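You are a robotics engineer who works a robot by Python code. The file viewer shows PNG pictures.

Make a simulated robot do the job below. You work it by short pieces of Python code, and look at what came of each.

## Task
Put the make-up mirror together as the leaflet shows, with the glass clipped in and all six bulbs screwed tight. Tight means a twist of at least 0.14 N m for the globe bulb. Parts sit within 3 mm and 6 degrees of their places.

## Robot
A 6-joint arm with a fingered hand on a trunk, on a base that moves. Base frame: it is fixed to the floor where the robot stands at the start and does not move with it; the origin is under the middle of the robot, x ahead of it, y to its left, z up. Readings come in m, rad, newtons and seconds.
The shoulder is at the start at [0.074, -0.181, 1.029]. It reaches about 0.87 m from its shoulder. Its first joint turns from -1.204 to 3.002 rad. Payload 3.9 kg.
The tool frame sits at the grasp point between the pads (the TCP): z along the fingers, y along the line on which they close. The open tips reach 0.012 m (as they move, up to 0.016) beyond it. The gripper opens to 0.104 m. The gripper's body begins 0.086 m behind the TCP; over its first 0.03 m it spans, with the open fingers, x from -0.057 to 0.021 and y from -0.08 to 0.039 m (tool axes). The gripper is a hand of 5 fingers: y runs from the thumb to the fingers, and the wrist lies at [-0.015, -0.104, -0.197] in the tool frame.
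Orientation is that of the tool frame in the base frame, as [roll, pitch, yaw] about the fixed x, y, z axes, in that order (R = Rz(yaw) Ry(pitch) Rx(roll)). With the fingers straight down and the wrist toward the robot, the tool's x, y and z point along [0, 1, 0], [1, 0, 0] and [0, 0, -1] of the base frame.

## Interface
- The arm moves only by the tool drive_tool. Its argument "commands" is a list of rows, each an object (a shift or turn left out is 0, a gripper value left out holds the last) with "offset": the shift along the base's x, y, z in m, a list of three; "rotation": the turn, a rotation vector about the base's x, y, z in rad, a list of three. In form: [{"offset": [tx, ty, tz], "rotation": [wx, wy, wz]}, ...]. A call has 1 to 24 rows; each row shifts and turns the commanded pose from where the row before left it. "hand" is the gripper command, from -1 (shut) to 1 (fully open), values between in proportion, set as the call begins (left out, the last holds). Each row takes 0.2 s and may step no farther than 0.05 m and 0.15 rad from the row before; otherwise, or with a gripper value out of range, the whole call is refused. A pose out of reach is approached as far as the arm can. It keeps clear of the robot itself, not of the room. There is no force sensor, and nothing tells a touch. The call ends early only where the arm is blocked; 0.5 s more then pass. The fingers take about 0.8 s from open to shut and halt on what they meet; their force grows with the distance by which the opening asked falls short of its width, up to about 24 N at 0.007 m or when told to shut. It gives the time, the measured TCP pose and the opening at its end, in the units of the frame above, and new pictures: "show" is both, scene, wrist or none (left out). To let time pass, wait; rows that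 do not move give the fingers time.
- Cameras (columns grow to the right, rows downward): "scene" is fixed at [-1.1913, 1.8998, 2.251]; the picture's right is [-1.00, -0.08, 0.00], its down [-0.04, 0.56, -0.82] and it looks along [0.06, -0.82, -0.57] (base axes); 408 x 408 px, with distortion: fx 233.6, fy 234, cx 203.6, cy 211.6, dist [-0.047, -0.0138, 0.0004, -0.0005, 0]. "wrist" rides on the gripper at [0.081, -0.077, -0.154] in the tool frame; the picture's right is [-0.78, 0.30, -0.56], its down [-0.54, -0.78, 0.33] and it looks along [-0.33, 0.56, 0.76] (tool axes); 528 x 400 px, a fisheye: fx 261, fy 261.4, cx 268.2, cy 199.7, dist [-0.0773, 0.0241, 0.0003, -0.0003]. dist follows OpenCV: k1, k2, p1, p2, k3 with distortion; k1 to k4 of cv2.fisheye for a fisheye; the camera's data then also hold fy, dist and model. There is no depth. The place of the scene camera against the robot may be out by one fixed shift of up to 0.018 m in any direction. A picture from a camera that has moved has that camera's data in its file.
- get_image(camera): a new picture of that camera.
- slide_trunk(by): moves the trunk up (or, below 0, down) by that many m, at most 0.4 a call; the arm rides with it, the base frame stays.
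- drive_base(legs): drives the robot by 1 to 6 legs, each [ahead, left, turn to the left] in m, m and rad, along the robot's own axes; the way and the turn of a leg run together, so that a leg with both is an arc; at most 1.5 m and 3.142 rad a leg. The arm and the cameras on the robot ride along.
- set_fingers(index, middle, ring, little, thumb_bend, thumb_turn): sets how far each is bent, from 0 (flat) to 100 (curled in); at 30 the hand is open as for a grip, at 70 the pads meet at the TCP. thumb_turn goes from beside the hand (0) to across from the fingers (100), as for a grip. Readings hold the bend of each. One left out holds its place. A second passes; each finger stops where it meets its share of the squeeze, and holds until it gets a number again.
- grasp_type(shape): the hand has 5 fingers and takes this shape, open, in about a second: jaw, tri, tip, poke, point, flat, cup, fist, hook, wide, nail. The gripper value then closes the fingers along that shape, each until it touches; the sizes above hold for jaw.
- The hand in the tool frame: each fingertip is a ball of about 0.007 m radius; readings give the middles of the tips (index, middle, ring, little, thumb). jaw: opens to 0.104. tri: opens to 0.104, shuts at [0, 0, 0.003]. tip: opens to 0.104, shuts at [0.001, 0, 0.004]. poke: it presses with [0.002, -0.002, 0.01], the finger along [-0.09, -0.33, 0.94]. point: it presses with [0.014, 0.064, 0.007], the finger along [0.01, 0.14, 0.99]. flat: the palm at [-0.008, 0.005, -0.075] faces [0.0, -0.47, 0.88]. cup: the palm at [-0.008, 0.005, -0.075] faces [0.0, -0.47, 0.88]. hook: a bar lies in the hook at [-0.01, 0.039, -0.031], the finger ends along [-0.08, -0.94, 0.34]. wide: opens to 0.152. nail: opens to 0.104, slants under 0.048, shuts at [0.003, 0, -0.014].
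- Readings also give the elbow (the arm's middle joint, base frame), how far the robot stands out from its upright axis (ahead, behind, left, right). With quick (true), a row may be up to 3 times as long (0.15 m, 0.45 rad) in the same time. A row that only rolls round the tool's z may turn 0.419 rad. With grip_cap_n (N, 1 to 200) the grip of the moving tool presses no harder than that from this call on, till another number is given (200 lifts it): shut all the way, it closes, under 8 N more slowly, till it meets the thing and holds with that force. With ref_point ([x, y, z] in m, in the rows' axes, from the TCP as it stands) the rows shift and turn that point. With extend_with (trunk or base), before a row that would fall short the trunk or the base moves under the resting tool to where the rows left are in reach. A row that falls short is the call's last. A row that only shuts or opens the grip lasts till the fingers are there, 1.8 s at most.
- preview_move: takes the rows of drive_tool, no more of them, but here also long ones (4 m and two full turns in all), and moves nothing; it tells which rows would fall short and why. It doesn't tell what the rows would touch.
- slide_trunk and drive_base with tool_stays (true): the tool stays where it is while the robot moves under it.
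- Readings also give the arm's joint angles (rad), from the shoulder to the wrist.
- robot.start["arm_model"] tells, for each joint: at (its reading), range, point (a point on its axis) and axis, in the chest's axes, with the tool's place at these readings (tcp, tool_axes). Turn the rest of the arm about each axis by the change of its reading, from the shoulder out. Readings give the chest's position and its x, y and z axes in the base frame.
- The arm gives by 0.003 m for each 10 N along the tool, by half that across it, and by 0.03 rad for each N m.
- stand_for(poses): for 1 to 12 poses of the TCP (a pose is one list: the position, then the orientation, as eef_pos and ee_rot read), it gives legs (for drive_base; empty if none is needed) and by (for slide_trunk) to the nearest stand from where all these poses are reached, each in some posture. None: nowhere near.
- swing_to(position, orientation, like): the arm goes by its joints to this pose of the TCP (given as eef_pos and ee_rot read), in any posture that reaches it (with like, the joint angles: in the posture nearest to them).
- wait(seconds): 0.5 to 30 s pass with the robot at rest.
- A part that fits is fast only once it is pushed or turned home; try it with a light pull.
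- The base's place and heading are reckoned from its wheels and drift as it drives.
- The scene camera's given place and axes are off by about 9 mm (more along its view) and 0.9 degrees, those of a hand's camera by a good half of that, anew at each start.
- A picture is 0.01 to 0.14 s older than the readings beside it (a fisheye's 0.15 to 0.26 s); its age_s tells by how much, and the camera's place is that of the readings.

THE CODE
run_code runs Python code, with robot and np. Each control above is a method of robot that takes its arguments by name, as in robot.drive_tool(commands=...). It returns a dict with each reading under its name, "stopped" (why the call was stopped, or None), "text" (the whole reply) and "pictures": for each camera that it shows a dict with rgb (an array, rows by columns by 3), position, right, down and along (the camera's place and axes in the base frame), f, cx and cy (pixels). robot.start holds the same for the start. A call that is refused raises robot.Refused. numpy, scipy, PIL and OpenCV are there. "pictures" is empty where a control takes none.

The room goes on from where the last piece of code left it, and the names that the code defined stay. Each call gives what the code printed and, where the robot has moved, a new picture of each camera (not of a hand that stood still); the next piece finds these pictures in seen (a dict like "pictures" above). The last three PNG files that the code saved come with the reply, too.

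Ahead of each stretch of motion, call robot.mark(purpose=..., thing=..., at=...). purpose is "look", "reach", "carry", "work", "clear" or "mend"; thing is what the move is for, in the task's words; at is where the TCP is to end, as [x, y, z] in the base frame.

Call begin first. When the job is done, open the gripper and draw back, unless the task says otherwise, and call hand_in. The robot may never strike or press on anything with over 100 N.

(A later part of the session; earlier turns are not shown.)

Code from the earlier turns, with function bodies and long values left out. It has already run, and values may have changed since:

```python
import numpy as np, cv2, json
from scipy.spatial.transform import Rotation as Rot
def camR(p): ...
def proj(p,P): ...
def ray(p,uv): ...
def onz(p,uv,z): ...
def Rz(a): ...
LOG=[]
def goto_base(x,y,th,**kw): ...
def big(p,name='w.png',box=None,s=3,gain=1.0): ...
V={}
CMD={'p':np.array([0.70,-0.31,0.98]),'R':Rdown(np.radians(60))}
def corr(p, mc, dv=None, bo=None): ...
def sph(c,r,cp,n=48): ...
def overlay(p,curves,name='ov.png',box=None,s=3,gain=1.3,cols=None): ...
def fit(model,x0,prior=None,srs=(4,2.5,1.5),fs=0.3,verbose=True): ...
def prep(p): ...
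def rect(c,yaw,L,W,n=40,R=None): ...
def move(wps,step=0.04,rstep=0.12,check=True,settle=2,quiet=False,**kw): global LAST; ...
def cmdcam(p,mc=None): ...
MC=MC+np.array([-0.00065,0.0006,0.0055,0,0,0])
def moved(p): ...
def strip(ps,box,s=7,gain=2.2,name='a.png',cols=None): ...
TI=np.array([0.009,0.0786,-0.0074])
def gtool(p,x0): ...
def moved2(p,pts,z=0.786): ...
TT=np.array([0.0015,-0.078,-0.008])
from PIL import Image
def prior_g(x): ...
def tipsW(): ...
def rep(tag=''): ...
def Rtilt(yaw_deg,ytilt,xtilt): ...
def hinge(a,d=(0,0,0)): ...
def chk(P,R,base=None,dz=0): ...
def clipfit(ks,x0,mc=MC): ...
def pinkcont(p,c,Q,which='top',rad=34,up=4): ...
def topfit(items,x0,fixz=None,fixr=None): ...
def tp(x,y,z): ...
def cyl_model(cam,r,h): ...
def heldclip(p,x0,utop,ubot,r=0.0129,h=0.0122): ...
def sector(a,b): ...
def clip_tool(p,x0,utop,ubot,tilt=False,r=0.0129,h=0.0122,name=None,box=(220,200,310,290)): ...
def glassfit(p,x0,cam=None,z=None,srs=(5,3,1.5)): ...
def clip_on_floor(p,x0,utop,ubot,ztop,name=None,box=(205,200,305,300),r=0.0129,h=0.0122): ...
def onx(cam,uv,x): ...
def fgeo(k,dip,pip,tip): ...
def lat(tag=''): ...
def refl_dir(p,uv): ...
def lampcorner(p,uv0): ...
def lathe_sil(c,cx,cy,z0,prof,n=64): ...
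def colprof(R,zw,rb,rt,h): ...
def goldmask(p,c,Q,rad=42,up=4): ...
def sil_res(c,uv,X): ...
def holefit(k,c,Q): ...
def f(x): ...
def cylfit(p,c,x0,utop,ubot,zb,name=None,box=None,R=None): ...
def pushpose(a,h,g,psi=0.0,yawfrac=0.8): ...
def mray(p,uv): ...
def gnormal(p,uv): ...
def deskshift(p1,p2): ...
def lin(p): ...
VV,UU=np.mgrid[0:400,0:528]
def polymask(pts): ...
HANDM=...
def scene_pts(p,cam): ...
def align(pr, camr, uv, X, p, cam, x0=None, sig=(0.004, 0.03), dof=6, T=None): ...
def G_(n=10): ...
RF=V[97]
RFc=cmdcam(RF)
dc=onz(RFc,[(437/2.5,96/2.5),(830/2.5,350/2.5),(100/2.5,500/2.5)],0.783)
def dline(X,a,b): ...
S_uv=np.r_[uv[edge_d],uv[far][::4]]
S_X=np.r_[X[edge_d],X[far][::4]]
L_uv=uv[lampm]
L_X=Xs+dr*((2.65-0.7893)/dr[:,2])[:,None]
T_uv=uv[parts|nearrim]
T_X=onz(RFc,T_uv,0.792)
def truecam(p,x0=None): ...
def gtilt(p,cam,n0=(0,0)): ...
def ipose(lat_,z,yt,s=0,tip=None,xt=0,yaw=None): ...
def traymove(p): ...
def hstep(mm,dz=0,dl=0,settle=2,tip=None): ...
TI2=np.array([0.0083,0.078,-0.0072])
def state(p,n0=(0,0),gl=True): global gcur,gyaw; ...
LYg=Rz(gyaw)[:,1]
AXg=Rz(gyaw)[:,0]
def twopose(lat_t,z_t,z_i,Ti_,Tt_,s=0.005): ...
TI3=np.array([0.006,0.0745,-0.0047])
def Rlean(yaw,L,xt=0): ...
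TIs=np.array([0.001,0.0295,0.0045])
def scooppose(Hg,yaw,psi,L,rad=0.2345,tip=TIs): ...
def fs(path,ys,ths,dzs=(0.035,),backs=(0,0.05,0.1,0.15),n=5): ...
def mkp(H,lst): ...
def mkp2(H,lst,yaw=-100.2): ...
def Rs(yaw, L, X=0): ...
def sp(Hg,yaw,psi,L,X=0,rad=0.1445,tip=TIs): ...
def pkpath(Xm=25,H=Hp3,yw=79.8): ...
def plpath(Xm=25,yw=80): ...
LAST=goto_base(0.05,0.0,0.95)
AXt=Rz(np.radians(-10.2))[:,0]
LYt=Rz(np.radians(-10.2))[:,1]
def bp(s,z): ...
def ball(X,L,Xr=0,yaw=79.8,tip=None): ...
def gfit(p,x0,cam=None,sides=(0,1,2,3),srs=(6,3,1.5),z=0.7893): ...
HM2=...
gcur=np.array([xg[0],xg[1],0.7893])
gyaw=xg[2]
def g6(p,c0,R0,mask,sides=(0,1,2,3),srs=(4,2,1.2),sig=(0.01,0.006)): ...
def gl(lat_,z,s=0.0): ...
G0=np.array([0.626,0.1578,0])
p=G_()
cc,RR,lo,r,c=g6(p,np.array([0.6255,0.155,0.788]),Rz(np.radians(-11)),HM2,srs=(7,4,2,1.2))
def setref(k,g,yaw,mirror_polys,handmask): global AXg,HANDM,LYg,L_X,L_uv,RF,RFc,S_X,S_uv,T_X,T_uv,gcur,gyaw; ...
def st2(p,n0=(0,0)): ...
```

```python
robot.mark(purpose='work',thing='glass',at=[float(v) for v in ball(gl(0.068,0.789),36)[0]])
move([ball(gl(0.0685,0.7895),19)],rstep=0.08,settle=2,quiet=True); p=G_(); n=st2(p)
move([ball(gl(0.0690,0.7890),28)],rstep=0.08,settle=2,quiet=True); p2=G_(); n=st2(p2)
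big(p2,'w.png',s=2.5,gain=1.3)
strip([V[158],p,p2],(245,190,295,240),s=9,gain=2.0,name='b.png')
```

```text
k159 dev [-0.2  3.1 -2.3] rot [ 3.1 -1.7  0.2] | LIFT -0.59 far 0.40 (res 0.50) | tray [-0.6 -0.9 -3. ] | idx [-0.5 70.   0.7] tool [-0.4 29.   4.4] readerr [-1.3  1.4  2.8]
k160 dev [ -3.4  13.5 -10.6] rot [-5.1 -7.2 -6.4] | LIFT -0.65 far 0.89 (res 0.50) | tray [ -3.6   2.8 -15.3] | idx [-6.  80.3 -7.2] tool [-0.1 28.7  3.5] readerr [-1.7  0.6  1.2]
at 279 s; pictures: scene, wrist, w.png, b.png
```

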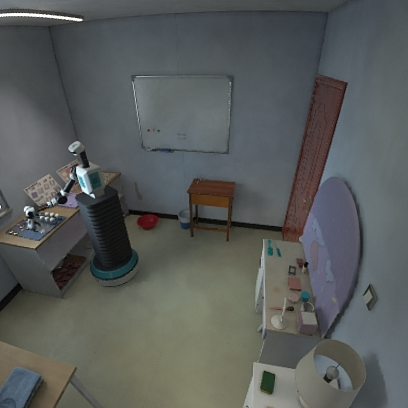

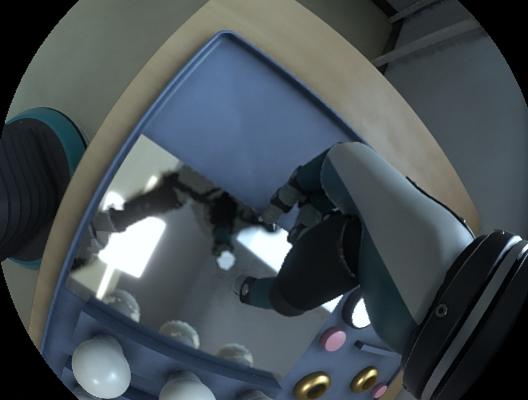

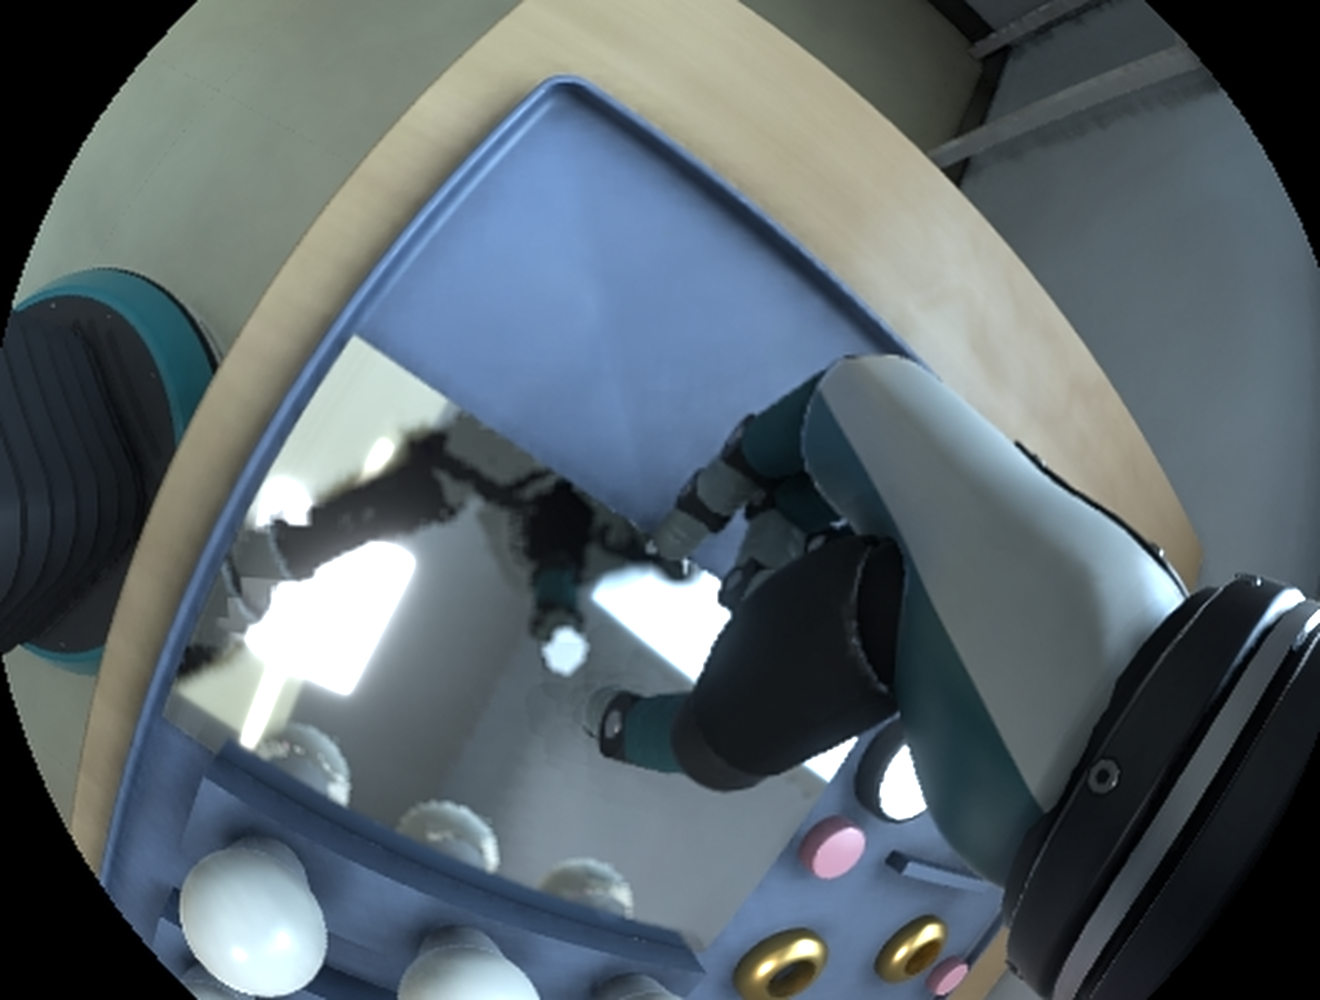

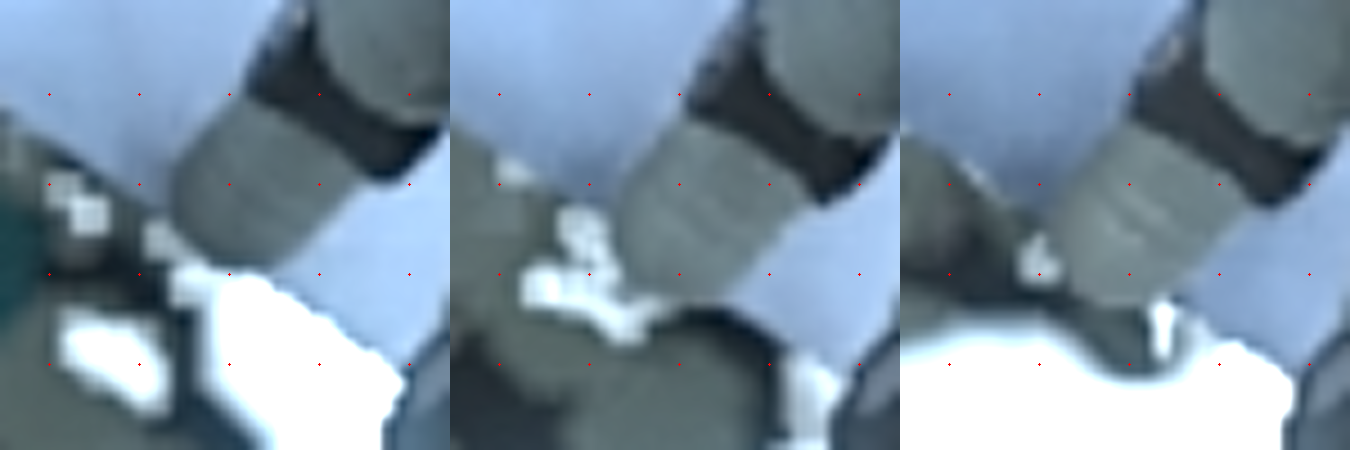

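```python
def gq(p,c0=(0.624,0.155,0.788),yaw=-10.6,sides=(0,1,2,3),ov=None,srs=(7,4,2,1.2)):
    cc,RR,lo,r,c=g6(p,np.array(c0),Rz(np.radians(yaw)),HM2,sides=sides,srs=srs)
    print(p['k'],cc,(Rot.from_matrix(RR).as_euler('xyz')*[1000,1000,57.3]).round(1),'idx',lo[0].round(1),'res %.2f'%r,'read',(p['tcp']+p['R']@p['tips'][0]).round(4),'roterr',(Rot.from_matrix(p['R']@p['cR'].T).as_rotvec()*1000).round(1),(p['tips'][0]*1000).round(1))
    if ov: overlay(c,rect(cc,0,0.228,0.138,R=RR),ov,box=(20,100,400,400),s=3.5)
    return cc,RR
for k in (157,158,159): gq(V[k])
gq(V[160],ov='a.png'); gq(V[160],sides=(0,1,3))
```

```text
157 [0.626  0.1589 0.7868] [  0.5   6.2 -11.3] idx [-0.5 75.1  1.7] res 0.07 read [0.6382 0.231  0.7925] roterr [ 2.9 -0.5 -3.6] [ 0.3 28.1  4. ]
158 [0.6243 0.1563 0.785 ] [ -9.7  -9.6 -11.3] idx [ 1.3 72.6  3.7] res 0.06 read [0.6398 0.2277 0.7925] roterr [12.4 -4.3  0.4] [-0.2 32.3  3.8]
159 [0.6253 0.154  0.7883] [ -3.4   8.2 -10.3] idx [ 1.2 71.9  1.7] res 0.11 read [0.6381 0.226  0.7927] roterr [ 3.8 -1.7  0.4] [-0.4 29.   4.4]
160 [0.6253 0.1539 0.7874] [ -4.5   8.9 -10.3] idx [ 1.  72.7  3.2] res 0.13 read [0.6377 0.2259 0.7915] roterr [ 2.9 -1.5 -1.6] [-0.1 28.7  3.5]
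160 [0.6251 0.1544 0.7866] [  0.3  -0.1 -10. ] idx [ 1.6 72.2  3.6] res 0.08 read [0.6377 0.2259 0.7915] roterr [ 2.9 -1.5 -1.6] [-0.1 28.7  3.5]
at 279 s; pictures: a.png
```

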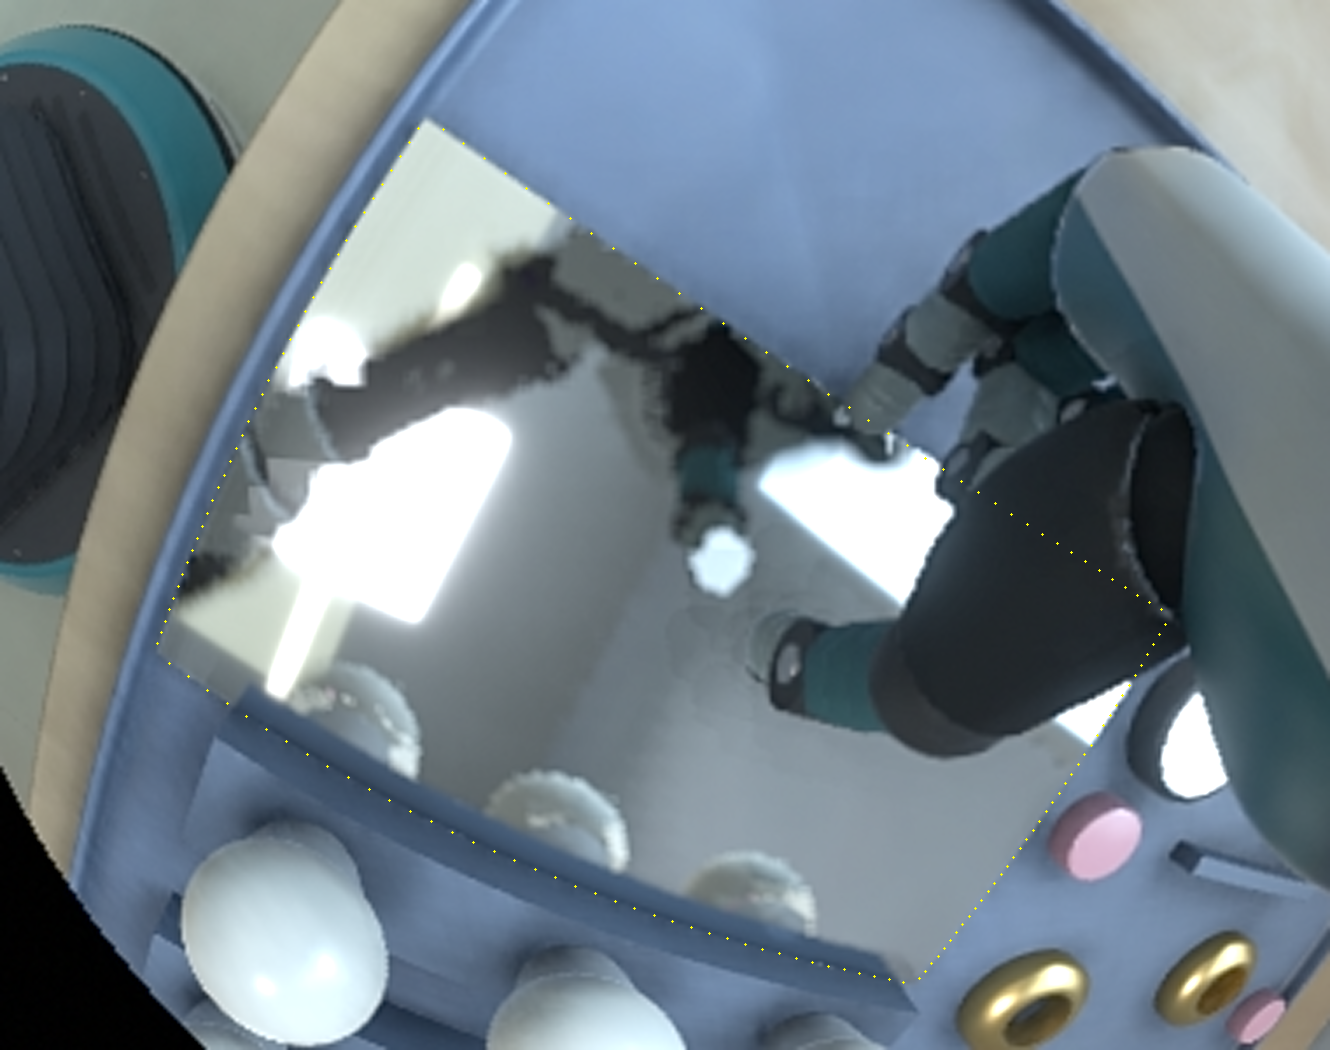

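```python
move([ball(gl(0.0700,0.7865),35)],rstep=0.08,settle=1,quiet=True)
move([ball(gl(0.0630,0.7865),35)+(0.0025,)],settle=3,quiet=True); p=G_(); cc,RR=gq(p,c0=(0.6252,0.154,0.786),sides=(0,1,3),ov='a.png'); print(((p['tcp']-p['cp'])*1000).round(1))
strip([V[160],p],(245,190,295,240),s=12,gain=2.0,name='b.png')
```

```text
161 [0.624  0.1503 0.7839] [-12.2   0.2 -10.2] idx [ 1.3 72.   2.8] res 0.07 read [0.6376 0.2252 0.7909] roterr [17.  -3.1 -0.6] [ 0.3 31.   4.3]
[-0.5  3.8  4.7]
at 282 s; pictures: scene, wrist, a.png, b.png
```

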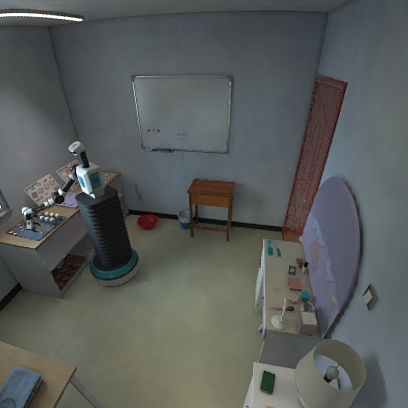

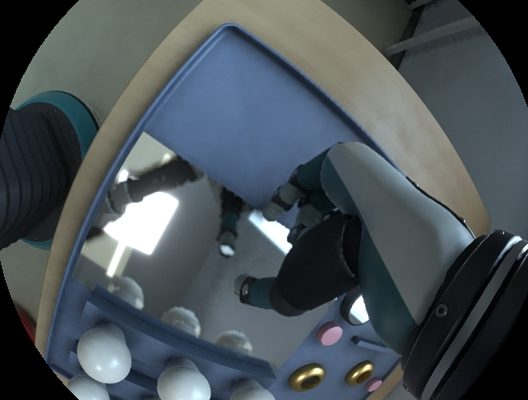

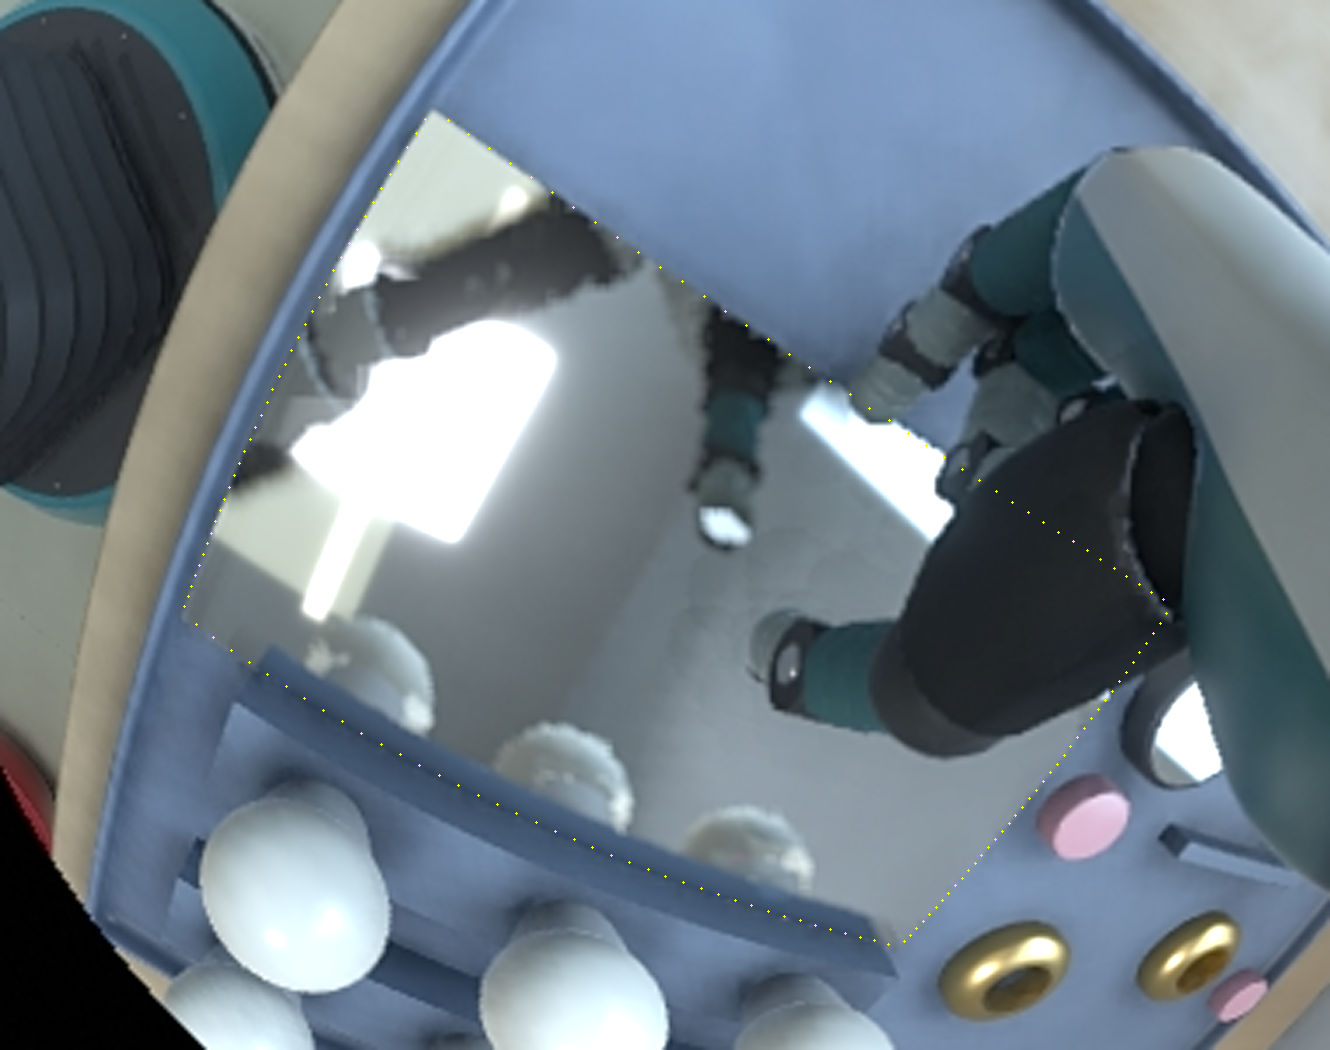

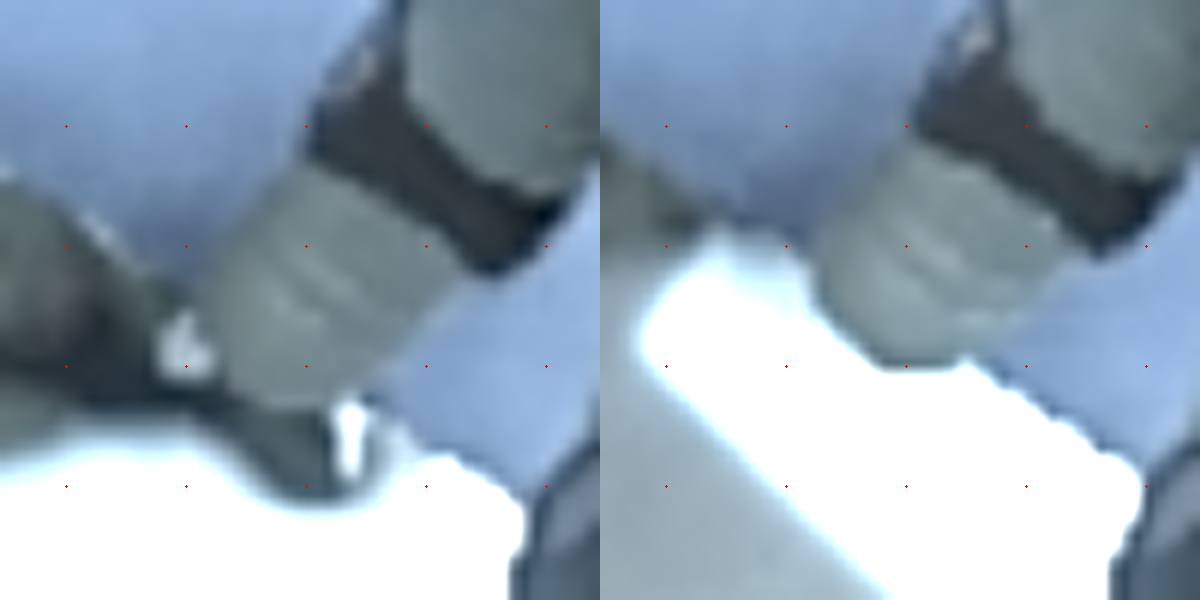

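```python
for k in (99,100,101,104,105,106,115,116,117,118,141,142,143,144,145,155,156,157,158,159,160,161):
    p=V[k]; print(k,(p['tcp']+p['R']@p['tips'][0]).round(4),((p['tcp']-p['cp'])*1000).round(1))
def globefit(c,uv0,D0,use=None,r=0.023):
    X0=c['position']+np.atleast_2d(ray(c,uv0))[0]*D0
    def model(x):
        S=sph(x,r,c['position'],96); return [(c,S,True,{} if use is None else {'use':use(proj(c,S),proj(c,x)[0])})]
    return fit(model,X0,srs=(8,4,2,1.2),verbose=False)
p=V[161]; c=prep(cmdcam(p)); c['mask']=np.zeros((400,528),bool)
def px(a,b): return (20+a/3.5,100+b/3.5)
strip([p],(60,260,290,400),s=6,gain=1.6,name='a.png')
```

```text
99 [0.6597 0.3206 0.7928] [1.3 2.1 0.3]
100 [0.6582 0.3162 0.7916] [0.7 5.4 2.7]
101 [0.6568 0.3058 0.7916] [0.5 5.9 2.7]
104 [0.6556 0.3162 0.7891] [-0.4  4.4  2.1]
105 [0.6548 0.3123 0.7875] [-0.9  3.1  1.6]
106 [0.6548 0.3114 0.7885] [-0.9  2.8  1.2]
115 [0.6557 0.302  0.7923] [-1.3  2.9  2.4]
116 [0.6569 0.3121 0.7894] [-0.8  2.   3.6]
117 [0.6577 0.3115 0.7893] [0.3 1.3 8.1]
118 [0.6579 0.3156 0.7856] [-0.   2.4  7.1]
141 [0.6537 0.3165 0.7869] [-0.1  3.4  3.2]
142 [0.6541 0.3165 0.7854] [0.5 3.6 9.8]
143 [0.6545 0.3166 0.7852] [0.8 3.7 9.8]
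144 [0.6545 0.3166 0.7868] [0.5 3.1 8.1]
145 [0.6541 0.3164 0.7862] [0.1 3.5 6.7]
155 [0.6436 0.2609 0.7928] [-1.6 -0.4  1.1]
156 [0.6387 0.2278 0.7931] [-1.3  0.8  3.1]
157 [0.6382 0.231  0.7925] [-2.1 -1.7  3.8]
158 [0.6398 0.2277 0.7925] [0.1 0.3 4. ]
159 [0.6381 0.226  0.7927] [-1.3  1.4  2.8]
160 [0.6377 0.2259 0.7915] [-1.7  0.6  1.2]
161 [0.6376 0.2252 0.7909] [-0.5  3.8  4.7]
at 282 s; pictures: a.png
```

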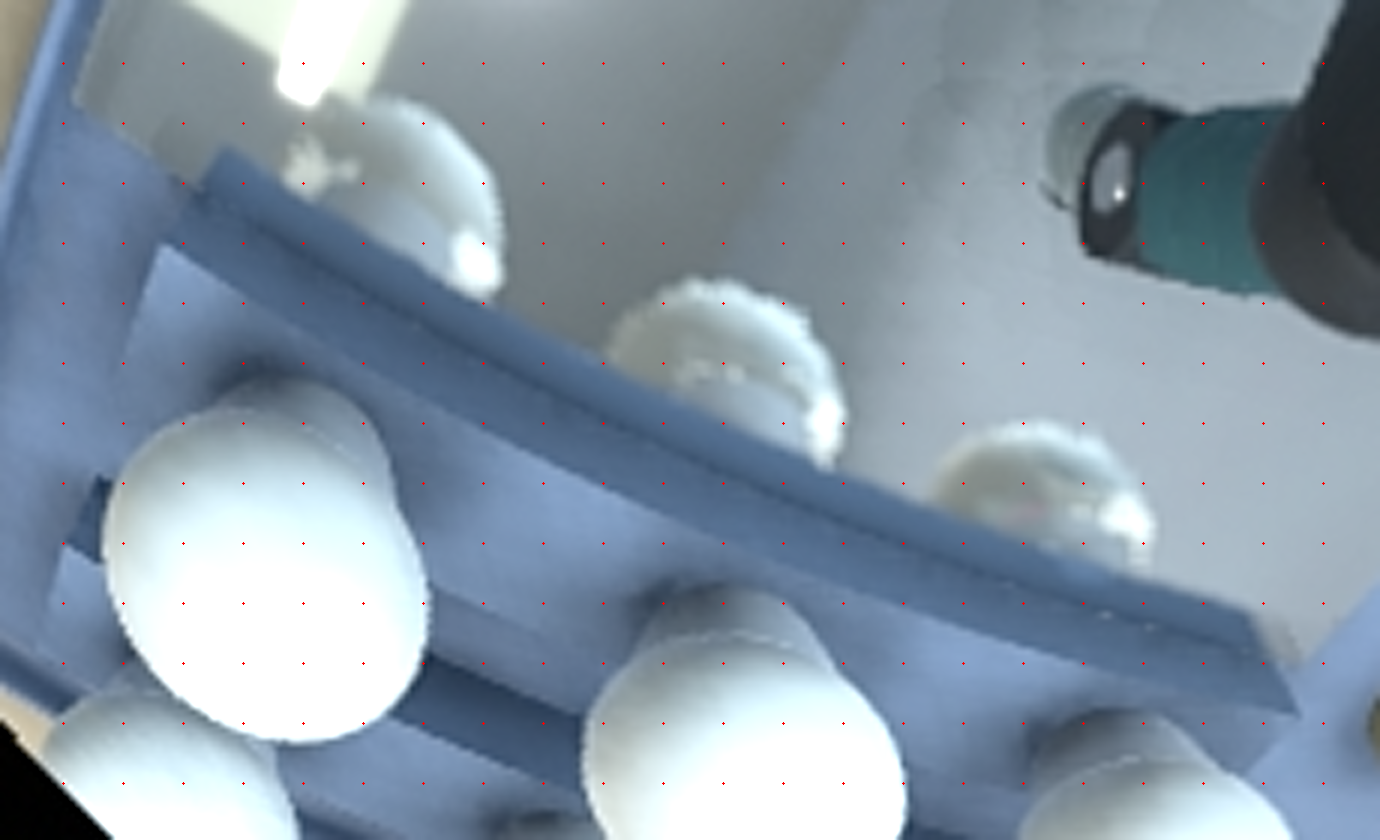

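```python
def ceilpt(p,uv,n=np.array([0,0,1.]),zg=0.7893,sub=True):
    q=lampcorner(p,uv) if sub else np.array(uv); c=corr(p,MC); d=np.atleast_2d(ray(c,q))[0]; o=c['position']; X=o+d*(zg-o[2])/d[2]; r=d-2*(d@n)*n
    return X+r*(2.65-zg)/r[2],q
for k,uvs in ((160,[(139.4,277.7),(166,224)]),(161,[(150,255),(179,201)])):
    for uv in uvs: print(k,*ceilpt(V[k],uv))
big(V[159],'a.png',s=2.5,gain=1.1)
```

```text
160 [ 0.5382 -0.6209  2.65  ] [138.7497 277.9341]
160 [ 0.6144 -0.0972  2.65  ] [166.0617 223.4207]
161 [ 0.5393 -0.6142  2.65  ] [149.7334 254.9324]
161 [ 0.616  -0.0924  2.65  ] [178.8982 201.1168]
at 282 s; pictures: a.png
```

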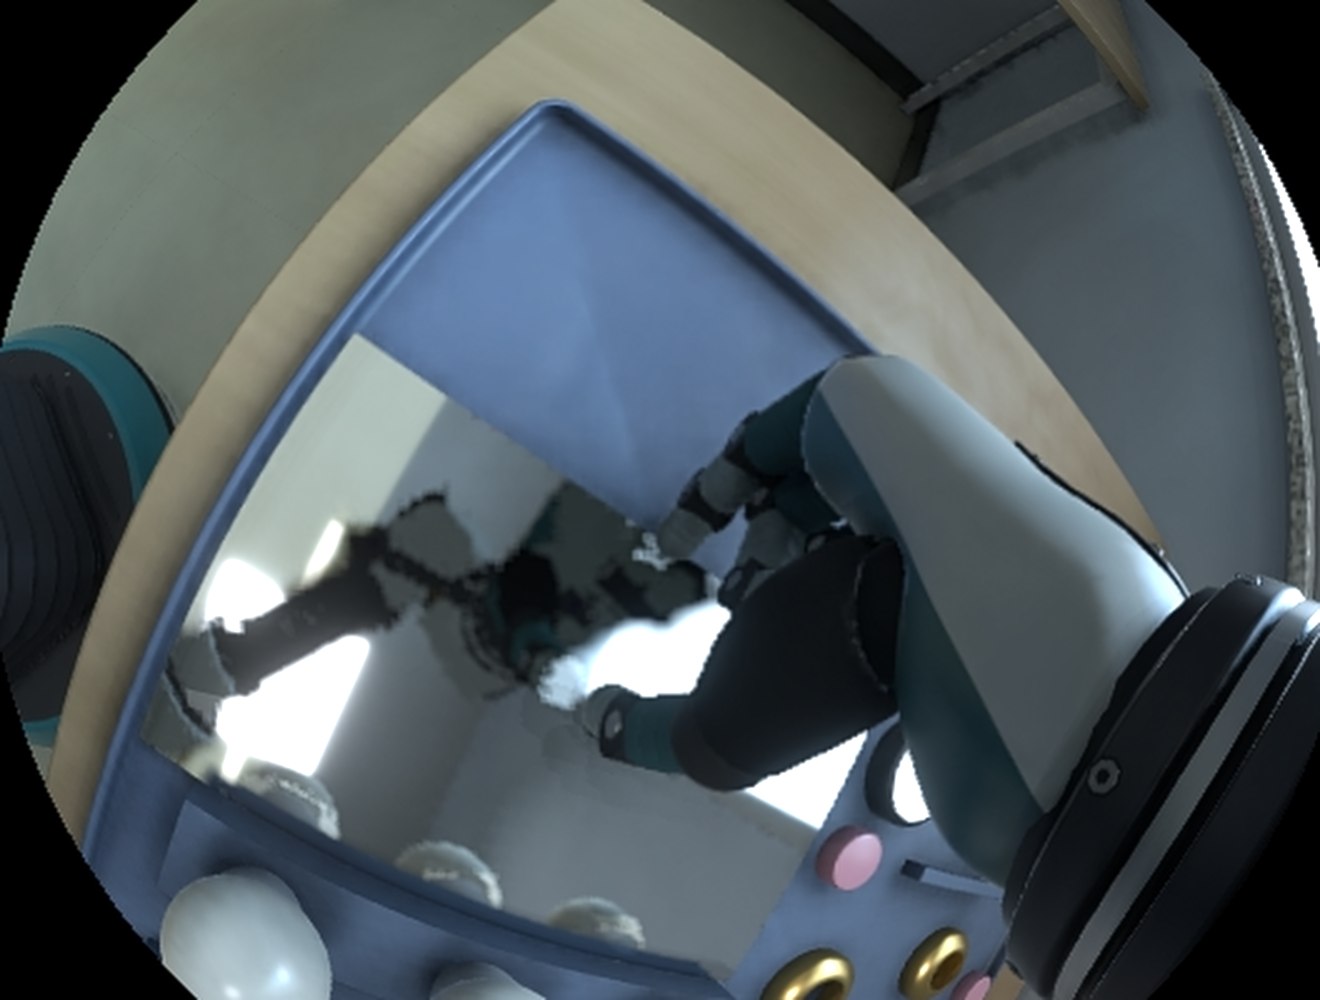

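```python
import inspect
rep()
print(CMD)
print(tipsW())
print([k for k,v in LAST.items()])
print(LAST['text'][:1500])
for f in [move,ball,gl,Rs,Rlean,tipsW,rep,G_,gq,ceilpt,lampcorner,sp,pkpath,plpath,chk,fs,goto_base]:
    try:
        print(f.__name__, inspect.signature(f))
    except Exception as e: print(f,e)
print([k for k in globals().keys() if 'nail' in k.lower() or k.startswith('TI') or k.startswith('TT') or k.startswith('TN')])
```

```text
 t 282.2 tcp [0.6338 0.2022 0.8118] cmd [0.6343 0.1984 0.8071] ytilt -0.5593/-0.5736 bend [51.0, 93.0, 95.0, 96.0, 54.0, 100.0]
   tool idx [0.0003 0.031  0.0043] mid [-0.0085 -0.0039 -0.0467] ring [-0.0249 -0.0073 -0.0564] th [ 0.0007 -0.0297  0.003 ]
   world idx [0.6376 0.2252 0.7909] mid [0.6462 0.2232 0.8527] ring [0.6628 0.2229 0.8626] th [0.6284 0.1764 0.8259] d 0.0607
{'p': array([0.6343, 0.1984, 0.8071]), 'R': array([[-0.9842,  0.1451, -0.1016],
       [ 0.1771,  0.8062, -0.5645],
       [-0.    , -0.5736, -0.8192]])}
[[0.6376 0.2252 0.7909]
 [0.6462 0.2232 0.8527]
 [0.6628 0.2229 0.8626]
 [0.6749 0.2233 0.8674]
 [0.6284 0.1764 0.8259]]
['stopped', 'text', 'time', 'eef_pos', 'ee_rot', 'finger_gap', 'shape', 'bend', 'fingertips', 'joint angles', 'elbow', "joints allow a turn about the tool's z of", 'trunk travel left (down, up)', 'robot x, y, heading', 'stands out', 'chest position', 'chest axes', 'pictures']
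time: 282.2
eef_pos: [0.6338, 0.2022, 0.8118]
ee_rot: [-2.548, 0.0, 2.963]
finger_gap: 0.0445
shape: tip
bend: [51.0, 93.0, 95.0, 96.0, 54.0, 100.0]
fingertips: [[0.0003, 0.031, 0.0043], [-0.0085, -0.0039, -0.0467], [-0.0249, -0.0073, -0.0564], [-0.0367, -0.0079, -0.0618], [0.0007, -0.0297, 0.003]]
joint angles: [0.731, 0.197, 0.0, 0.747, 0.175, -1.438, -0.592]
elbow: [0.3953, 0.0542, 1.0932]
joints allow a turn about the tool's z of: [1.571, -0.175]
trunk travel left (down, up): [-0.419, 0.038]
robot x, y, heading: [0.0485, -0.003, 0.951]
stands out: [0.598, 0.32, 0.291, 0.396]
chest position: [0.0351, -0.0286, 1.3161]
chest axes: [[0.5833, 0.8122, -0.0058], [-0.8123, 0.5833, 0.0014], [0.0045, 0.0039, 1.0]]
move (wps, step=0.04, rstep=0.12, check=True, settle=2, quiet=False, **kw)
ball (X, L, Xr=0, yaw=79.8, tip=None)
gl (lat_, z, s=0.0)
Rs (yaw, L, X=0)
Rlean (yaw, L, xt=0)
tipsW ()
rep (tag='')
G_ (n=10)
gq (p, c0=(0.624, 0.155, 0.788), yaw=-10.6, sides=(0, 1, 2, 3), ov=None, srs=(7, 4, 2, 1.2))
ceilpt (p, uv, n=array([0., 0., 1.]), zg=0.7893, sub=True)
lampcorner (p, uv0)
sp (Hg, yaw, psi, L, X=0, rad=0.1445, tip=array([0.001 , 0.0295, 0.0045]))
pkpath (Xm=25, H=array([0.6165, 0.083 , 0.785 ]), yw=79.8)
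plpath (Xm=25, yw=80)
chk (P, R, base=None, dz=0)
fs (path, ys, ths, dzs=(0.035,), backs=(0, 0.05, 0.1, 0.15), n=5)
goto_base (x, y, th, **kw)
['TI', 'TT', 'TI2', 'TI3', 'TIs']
at 282 s; pictures: none, as the robot has not moved
```

```python
from PIL import Image
w=robot.get_image(camera='wrist'); s=robot.get_image(camera='scene')
def getp(r,n):
    return r['pictures'][n] if 'pictures' in r else r
pw=getp(w,'wrist'); ps=getp(s,'scene')
Image.fromarray(pw['rgb']).resize((1056,800),Image.LANCZOS).save('w.png')
Image.fromarray(ps['rgb']).crop((90,110,290,260)).resize((1000,750),Image.LANCZOS).save('s.png')
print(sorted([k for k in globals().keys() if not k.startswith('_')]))
```

```text
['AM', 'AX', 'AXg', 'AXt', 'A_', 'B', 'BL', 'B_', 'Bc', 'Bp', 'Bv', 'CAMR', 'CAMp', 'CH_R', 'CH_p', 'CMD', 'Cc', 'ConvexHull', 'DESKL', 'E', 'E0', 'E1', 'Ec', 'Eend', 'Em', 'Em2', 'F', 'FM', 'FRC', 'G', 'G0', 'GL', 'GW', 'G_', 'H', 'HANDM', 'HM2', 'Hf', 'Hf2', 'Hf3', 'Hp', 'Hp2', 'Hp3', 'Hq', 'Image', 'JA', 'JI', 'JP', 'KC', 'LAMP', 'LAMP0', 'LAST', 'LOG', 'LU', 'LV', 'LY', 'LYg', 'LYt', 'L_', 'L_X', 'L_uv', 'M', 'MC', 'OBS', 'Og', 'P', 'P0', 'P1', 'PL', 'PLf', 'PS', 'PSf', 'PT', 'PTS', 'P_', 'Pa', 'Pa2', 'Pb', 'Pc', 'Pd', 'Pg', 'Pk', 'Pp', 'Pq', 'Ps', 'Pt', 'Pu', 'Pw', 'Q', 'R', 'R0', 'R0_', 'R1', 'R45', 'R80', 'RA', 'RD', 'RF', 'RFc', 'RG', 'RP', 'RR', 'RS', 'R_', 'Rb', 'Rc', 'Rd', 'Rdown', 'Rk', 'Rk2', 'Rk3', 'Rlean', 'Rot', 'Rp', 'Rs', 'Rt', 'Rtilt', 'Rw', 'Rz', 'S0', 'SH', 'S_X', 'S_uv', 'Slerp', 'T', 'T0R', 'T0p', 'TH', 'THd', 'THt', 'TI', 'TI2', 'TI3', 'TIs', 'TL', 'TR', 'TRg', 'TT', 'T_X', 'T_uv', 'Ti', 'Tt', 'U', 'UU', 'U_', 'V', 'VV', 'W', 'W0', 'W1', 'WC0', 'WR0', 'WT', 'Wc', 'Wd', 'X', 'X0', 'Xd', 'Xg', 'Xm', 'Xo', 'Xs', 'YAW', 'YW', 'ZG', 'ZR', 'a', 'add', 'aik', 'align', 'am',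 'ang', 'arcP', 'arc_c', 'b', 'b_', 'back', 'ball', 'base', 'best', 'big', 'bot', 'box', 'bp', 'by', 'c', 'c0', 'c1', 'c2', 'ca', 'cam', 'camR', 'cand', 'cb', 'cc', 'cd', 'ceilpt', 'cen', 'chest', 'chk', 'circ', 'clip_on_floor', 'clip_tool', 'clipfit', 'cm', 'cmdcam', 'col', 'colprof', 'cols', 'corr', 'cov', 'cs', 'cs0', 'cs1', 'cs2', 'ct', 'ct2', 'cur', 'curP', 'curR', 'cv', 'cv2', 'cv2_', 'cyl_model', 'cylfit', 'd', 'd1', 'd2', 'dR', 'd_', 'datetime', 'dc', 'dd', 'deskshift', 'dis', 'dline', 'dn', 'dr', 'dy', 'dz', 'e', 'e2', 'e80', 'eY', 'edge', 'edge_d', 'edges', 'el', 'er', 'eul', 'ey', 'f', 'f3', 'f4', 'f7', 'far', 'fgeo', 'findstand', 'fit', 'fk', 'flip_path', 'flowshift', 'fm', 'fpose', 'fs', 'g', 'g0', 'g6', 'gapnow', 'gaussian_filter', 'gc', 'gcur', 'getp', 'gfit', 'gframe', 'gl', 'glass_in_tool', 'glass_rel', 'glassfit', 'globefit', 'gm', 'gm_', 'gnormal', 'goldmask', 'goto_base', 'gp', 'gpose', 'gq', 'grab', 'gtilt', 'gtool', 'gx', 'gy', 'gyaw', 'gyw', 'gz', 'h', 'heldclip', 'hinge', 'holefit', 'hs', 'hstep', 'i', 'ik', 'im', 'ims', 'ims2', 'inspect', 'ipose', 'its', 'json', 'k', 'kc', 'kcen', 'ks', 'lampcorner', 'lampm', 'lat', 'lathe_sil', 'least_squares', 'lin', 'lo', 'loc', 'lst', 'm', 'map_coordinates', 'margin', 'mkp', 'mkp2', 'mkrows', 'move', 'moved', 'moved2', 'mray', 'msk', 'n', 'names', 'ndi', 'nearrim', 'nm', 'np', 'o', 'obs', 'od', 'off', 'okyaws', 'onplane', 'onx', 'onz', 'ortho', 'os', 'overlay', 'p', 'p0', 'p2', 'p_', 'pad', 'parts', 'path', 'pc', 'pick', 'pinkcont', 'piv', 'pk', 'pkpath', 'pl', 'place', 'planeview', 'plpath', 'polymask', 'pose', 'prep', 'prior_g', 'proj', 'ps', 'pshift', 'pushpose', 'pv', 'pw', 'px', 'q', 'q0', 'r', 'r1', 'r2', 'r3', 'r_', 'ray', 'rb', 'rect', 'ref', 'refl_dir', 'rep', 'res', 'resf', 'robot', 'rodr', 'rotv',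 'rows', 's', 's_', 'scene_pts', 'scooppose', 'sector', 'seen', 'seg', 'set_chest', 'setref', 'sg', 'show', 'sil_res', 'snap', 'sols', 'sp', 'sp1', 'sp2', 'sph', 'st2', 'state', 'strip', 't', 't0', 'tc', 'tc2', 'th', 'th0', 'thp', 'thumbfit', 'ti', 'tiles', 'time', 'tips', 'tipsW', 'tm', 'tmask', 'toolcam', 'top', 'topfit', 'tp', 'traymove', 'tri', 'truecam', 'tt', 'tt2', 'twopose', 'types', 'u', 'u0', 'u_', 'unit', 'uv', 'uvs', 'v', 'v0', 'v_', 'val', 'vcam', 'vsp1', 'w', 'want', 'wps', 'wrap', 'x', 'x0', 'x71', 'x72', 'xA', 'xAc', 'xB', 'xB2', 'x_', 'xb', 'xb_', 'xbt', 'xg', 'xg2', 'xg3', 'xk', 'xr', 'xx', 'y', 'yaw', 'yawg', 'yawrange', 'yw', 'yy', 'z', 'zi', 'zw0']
at 282 s; pictures: w.png, s.png
```

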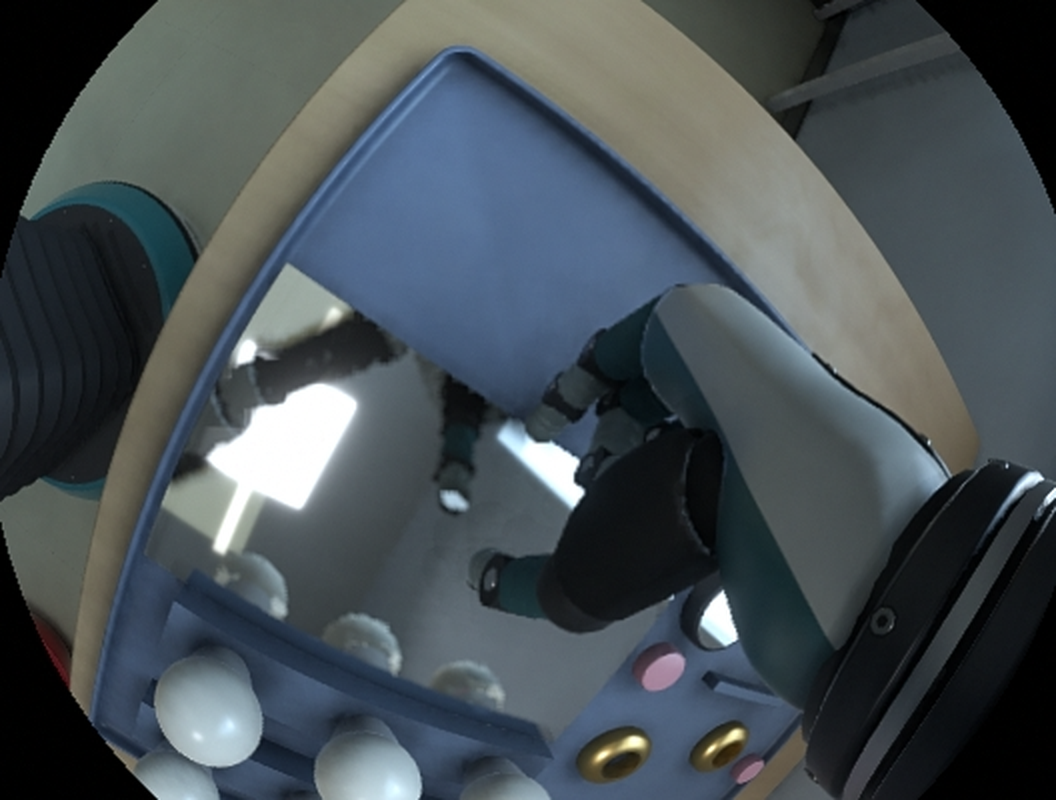

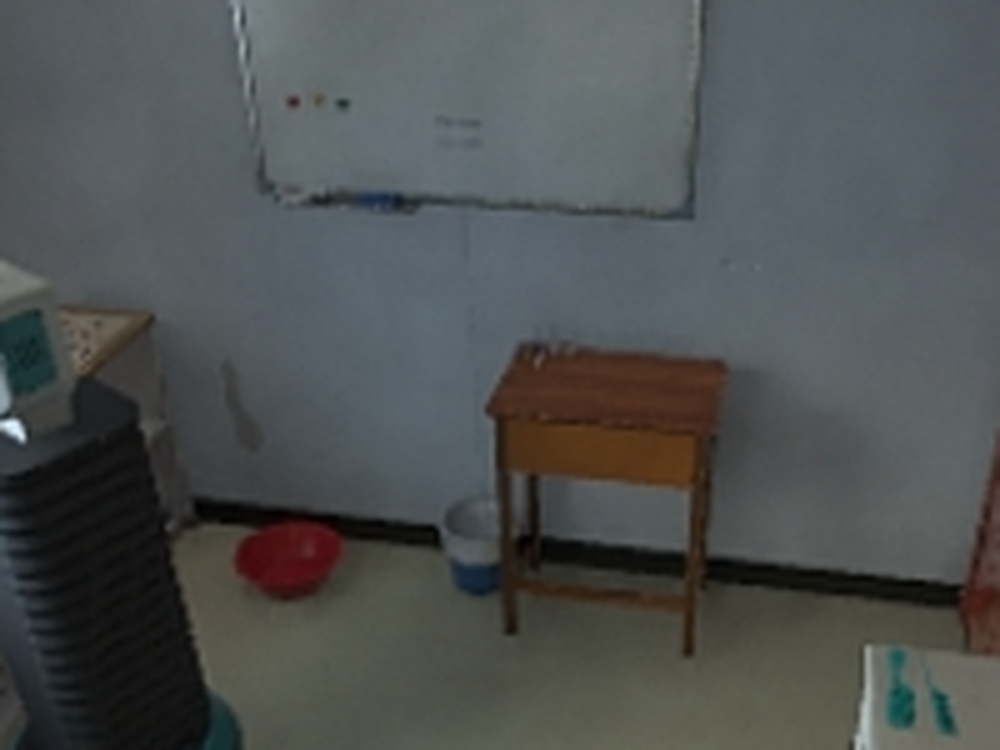

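```python
Image.fromarray(pw['rgb']).crop((205,165,325,315)).resize((960,1200),Image.BICUBIC).save('w.png')
Image.fromarray(ps['rgb']).resize((1020,1020),Image.LANCZOS).save('s.png')
print(type(LOG),len(LOG)); 
try:
    print(LOG[-1])
except Exception as e: print(e)
print(TI,TT,TI2,TI3,TIs)
```

```text
<class 'list'> 0
list index out of range
[ 0.009   0.0786 -0.0074] [ 0.0015 -0.078  -0.008 ] [ 0.0083  0.078  -0.0072] [ 0.006   0.0745 -0.0047] [0.001  0.0295 0.0045]
at 282 s; pictures: w.png, s.png
```

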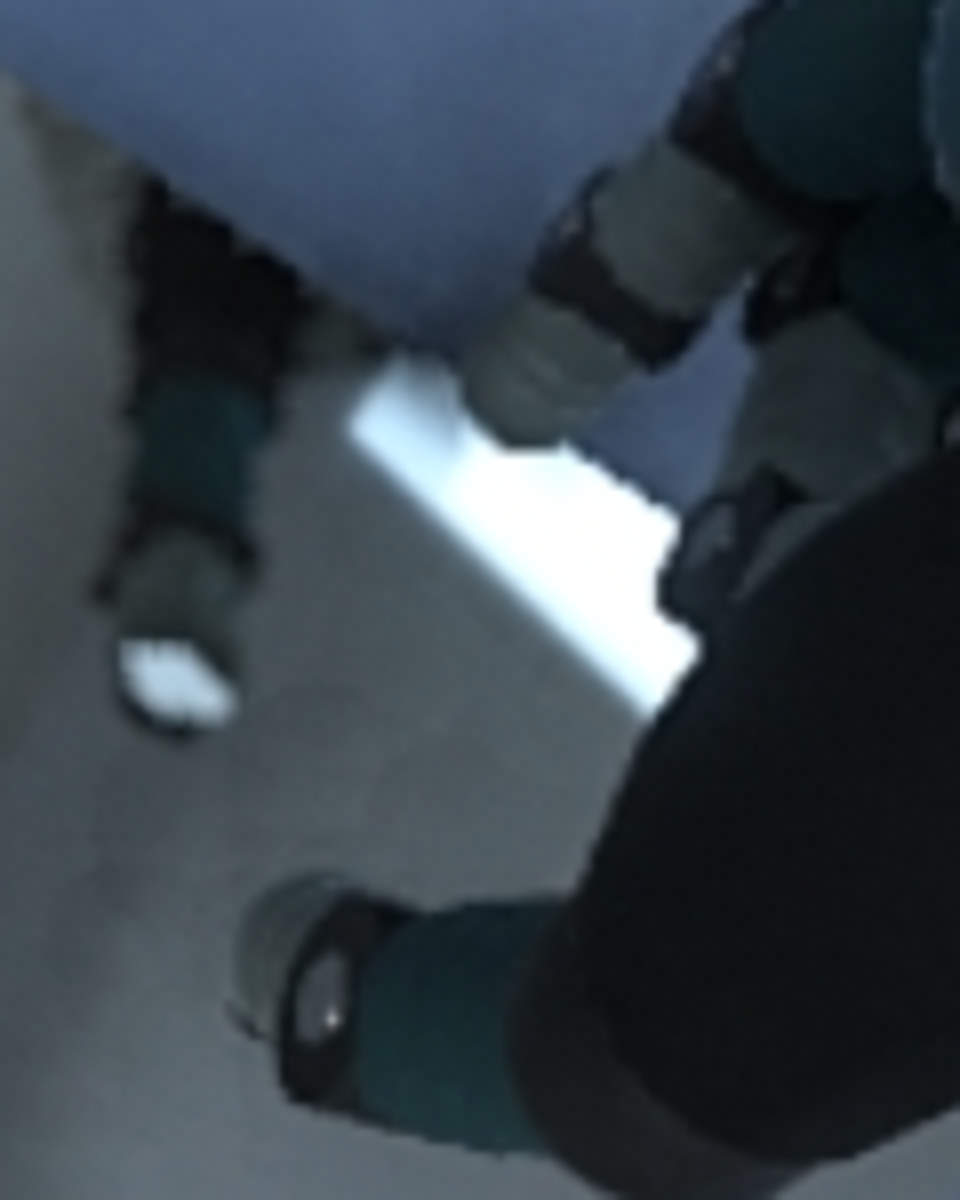

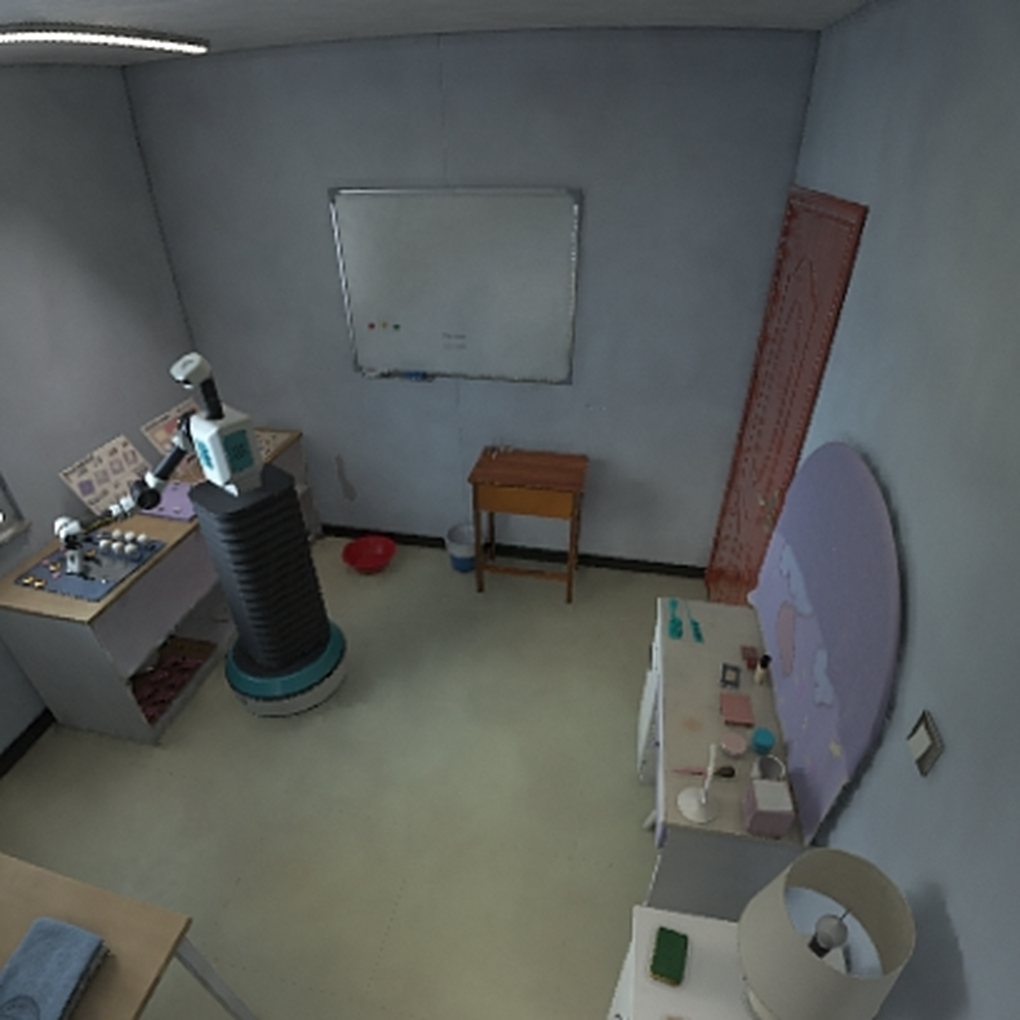

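```python
def tipg(i=0):
    t=tipsW()[i]; d=t-gl(0,0)
    u=gl(1,0)-gl(0,0); v=gl(0,0,1)-gl(0,0)
    return np.round([d@u*1000,d@v*1000,t[2]*1000],1)
print(tipg())
X=gl(0.080,0.7865)
robot.mark(purpose='work',thing='glass',at=[float(v) for v in ball(X,35)[0]])
move([ball(X,35)],step=0.006,settle=3,quiet=True)
rep(); print(tipg())
```

```text
[ 68.4  -0.5 790.9]
 t 283.9 tcp [0.6359 0.2127 0.8105] cmd [0.6373 0.2151 0.8071] ytilt -0.5750/-0.5736 bend [55.0, 93.0, 95.0, 96.0, 54.0, 100.0]
   tool idx [0.0012 0.0268 0.0039] mid [-0.0085 -0.0039 -0.0467] ring [-0.0249 -0.0073 -0.0564] th [ 0.0007 -0.0297  0.003 ]
   world idx [0.6383 0.2323 0.7919] mid [0.6485 0.2344 0.851 ] ring [0.6652 0.2342 0.8608] th [0.6305 0.1872 0.8251] d 0.0565
[ 75.5  -1.1 791.9]
at 284 s; pictures: scene, wrist
```

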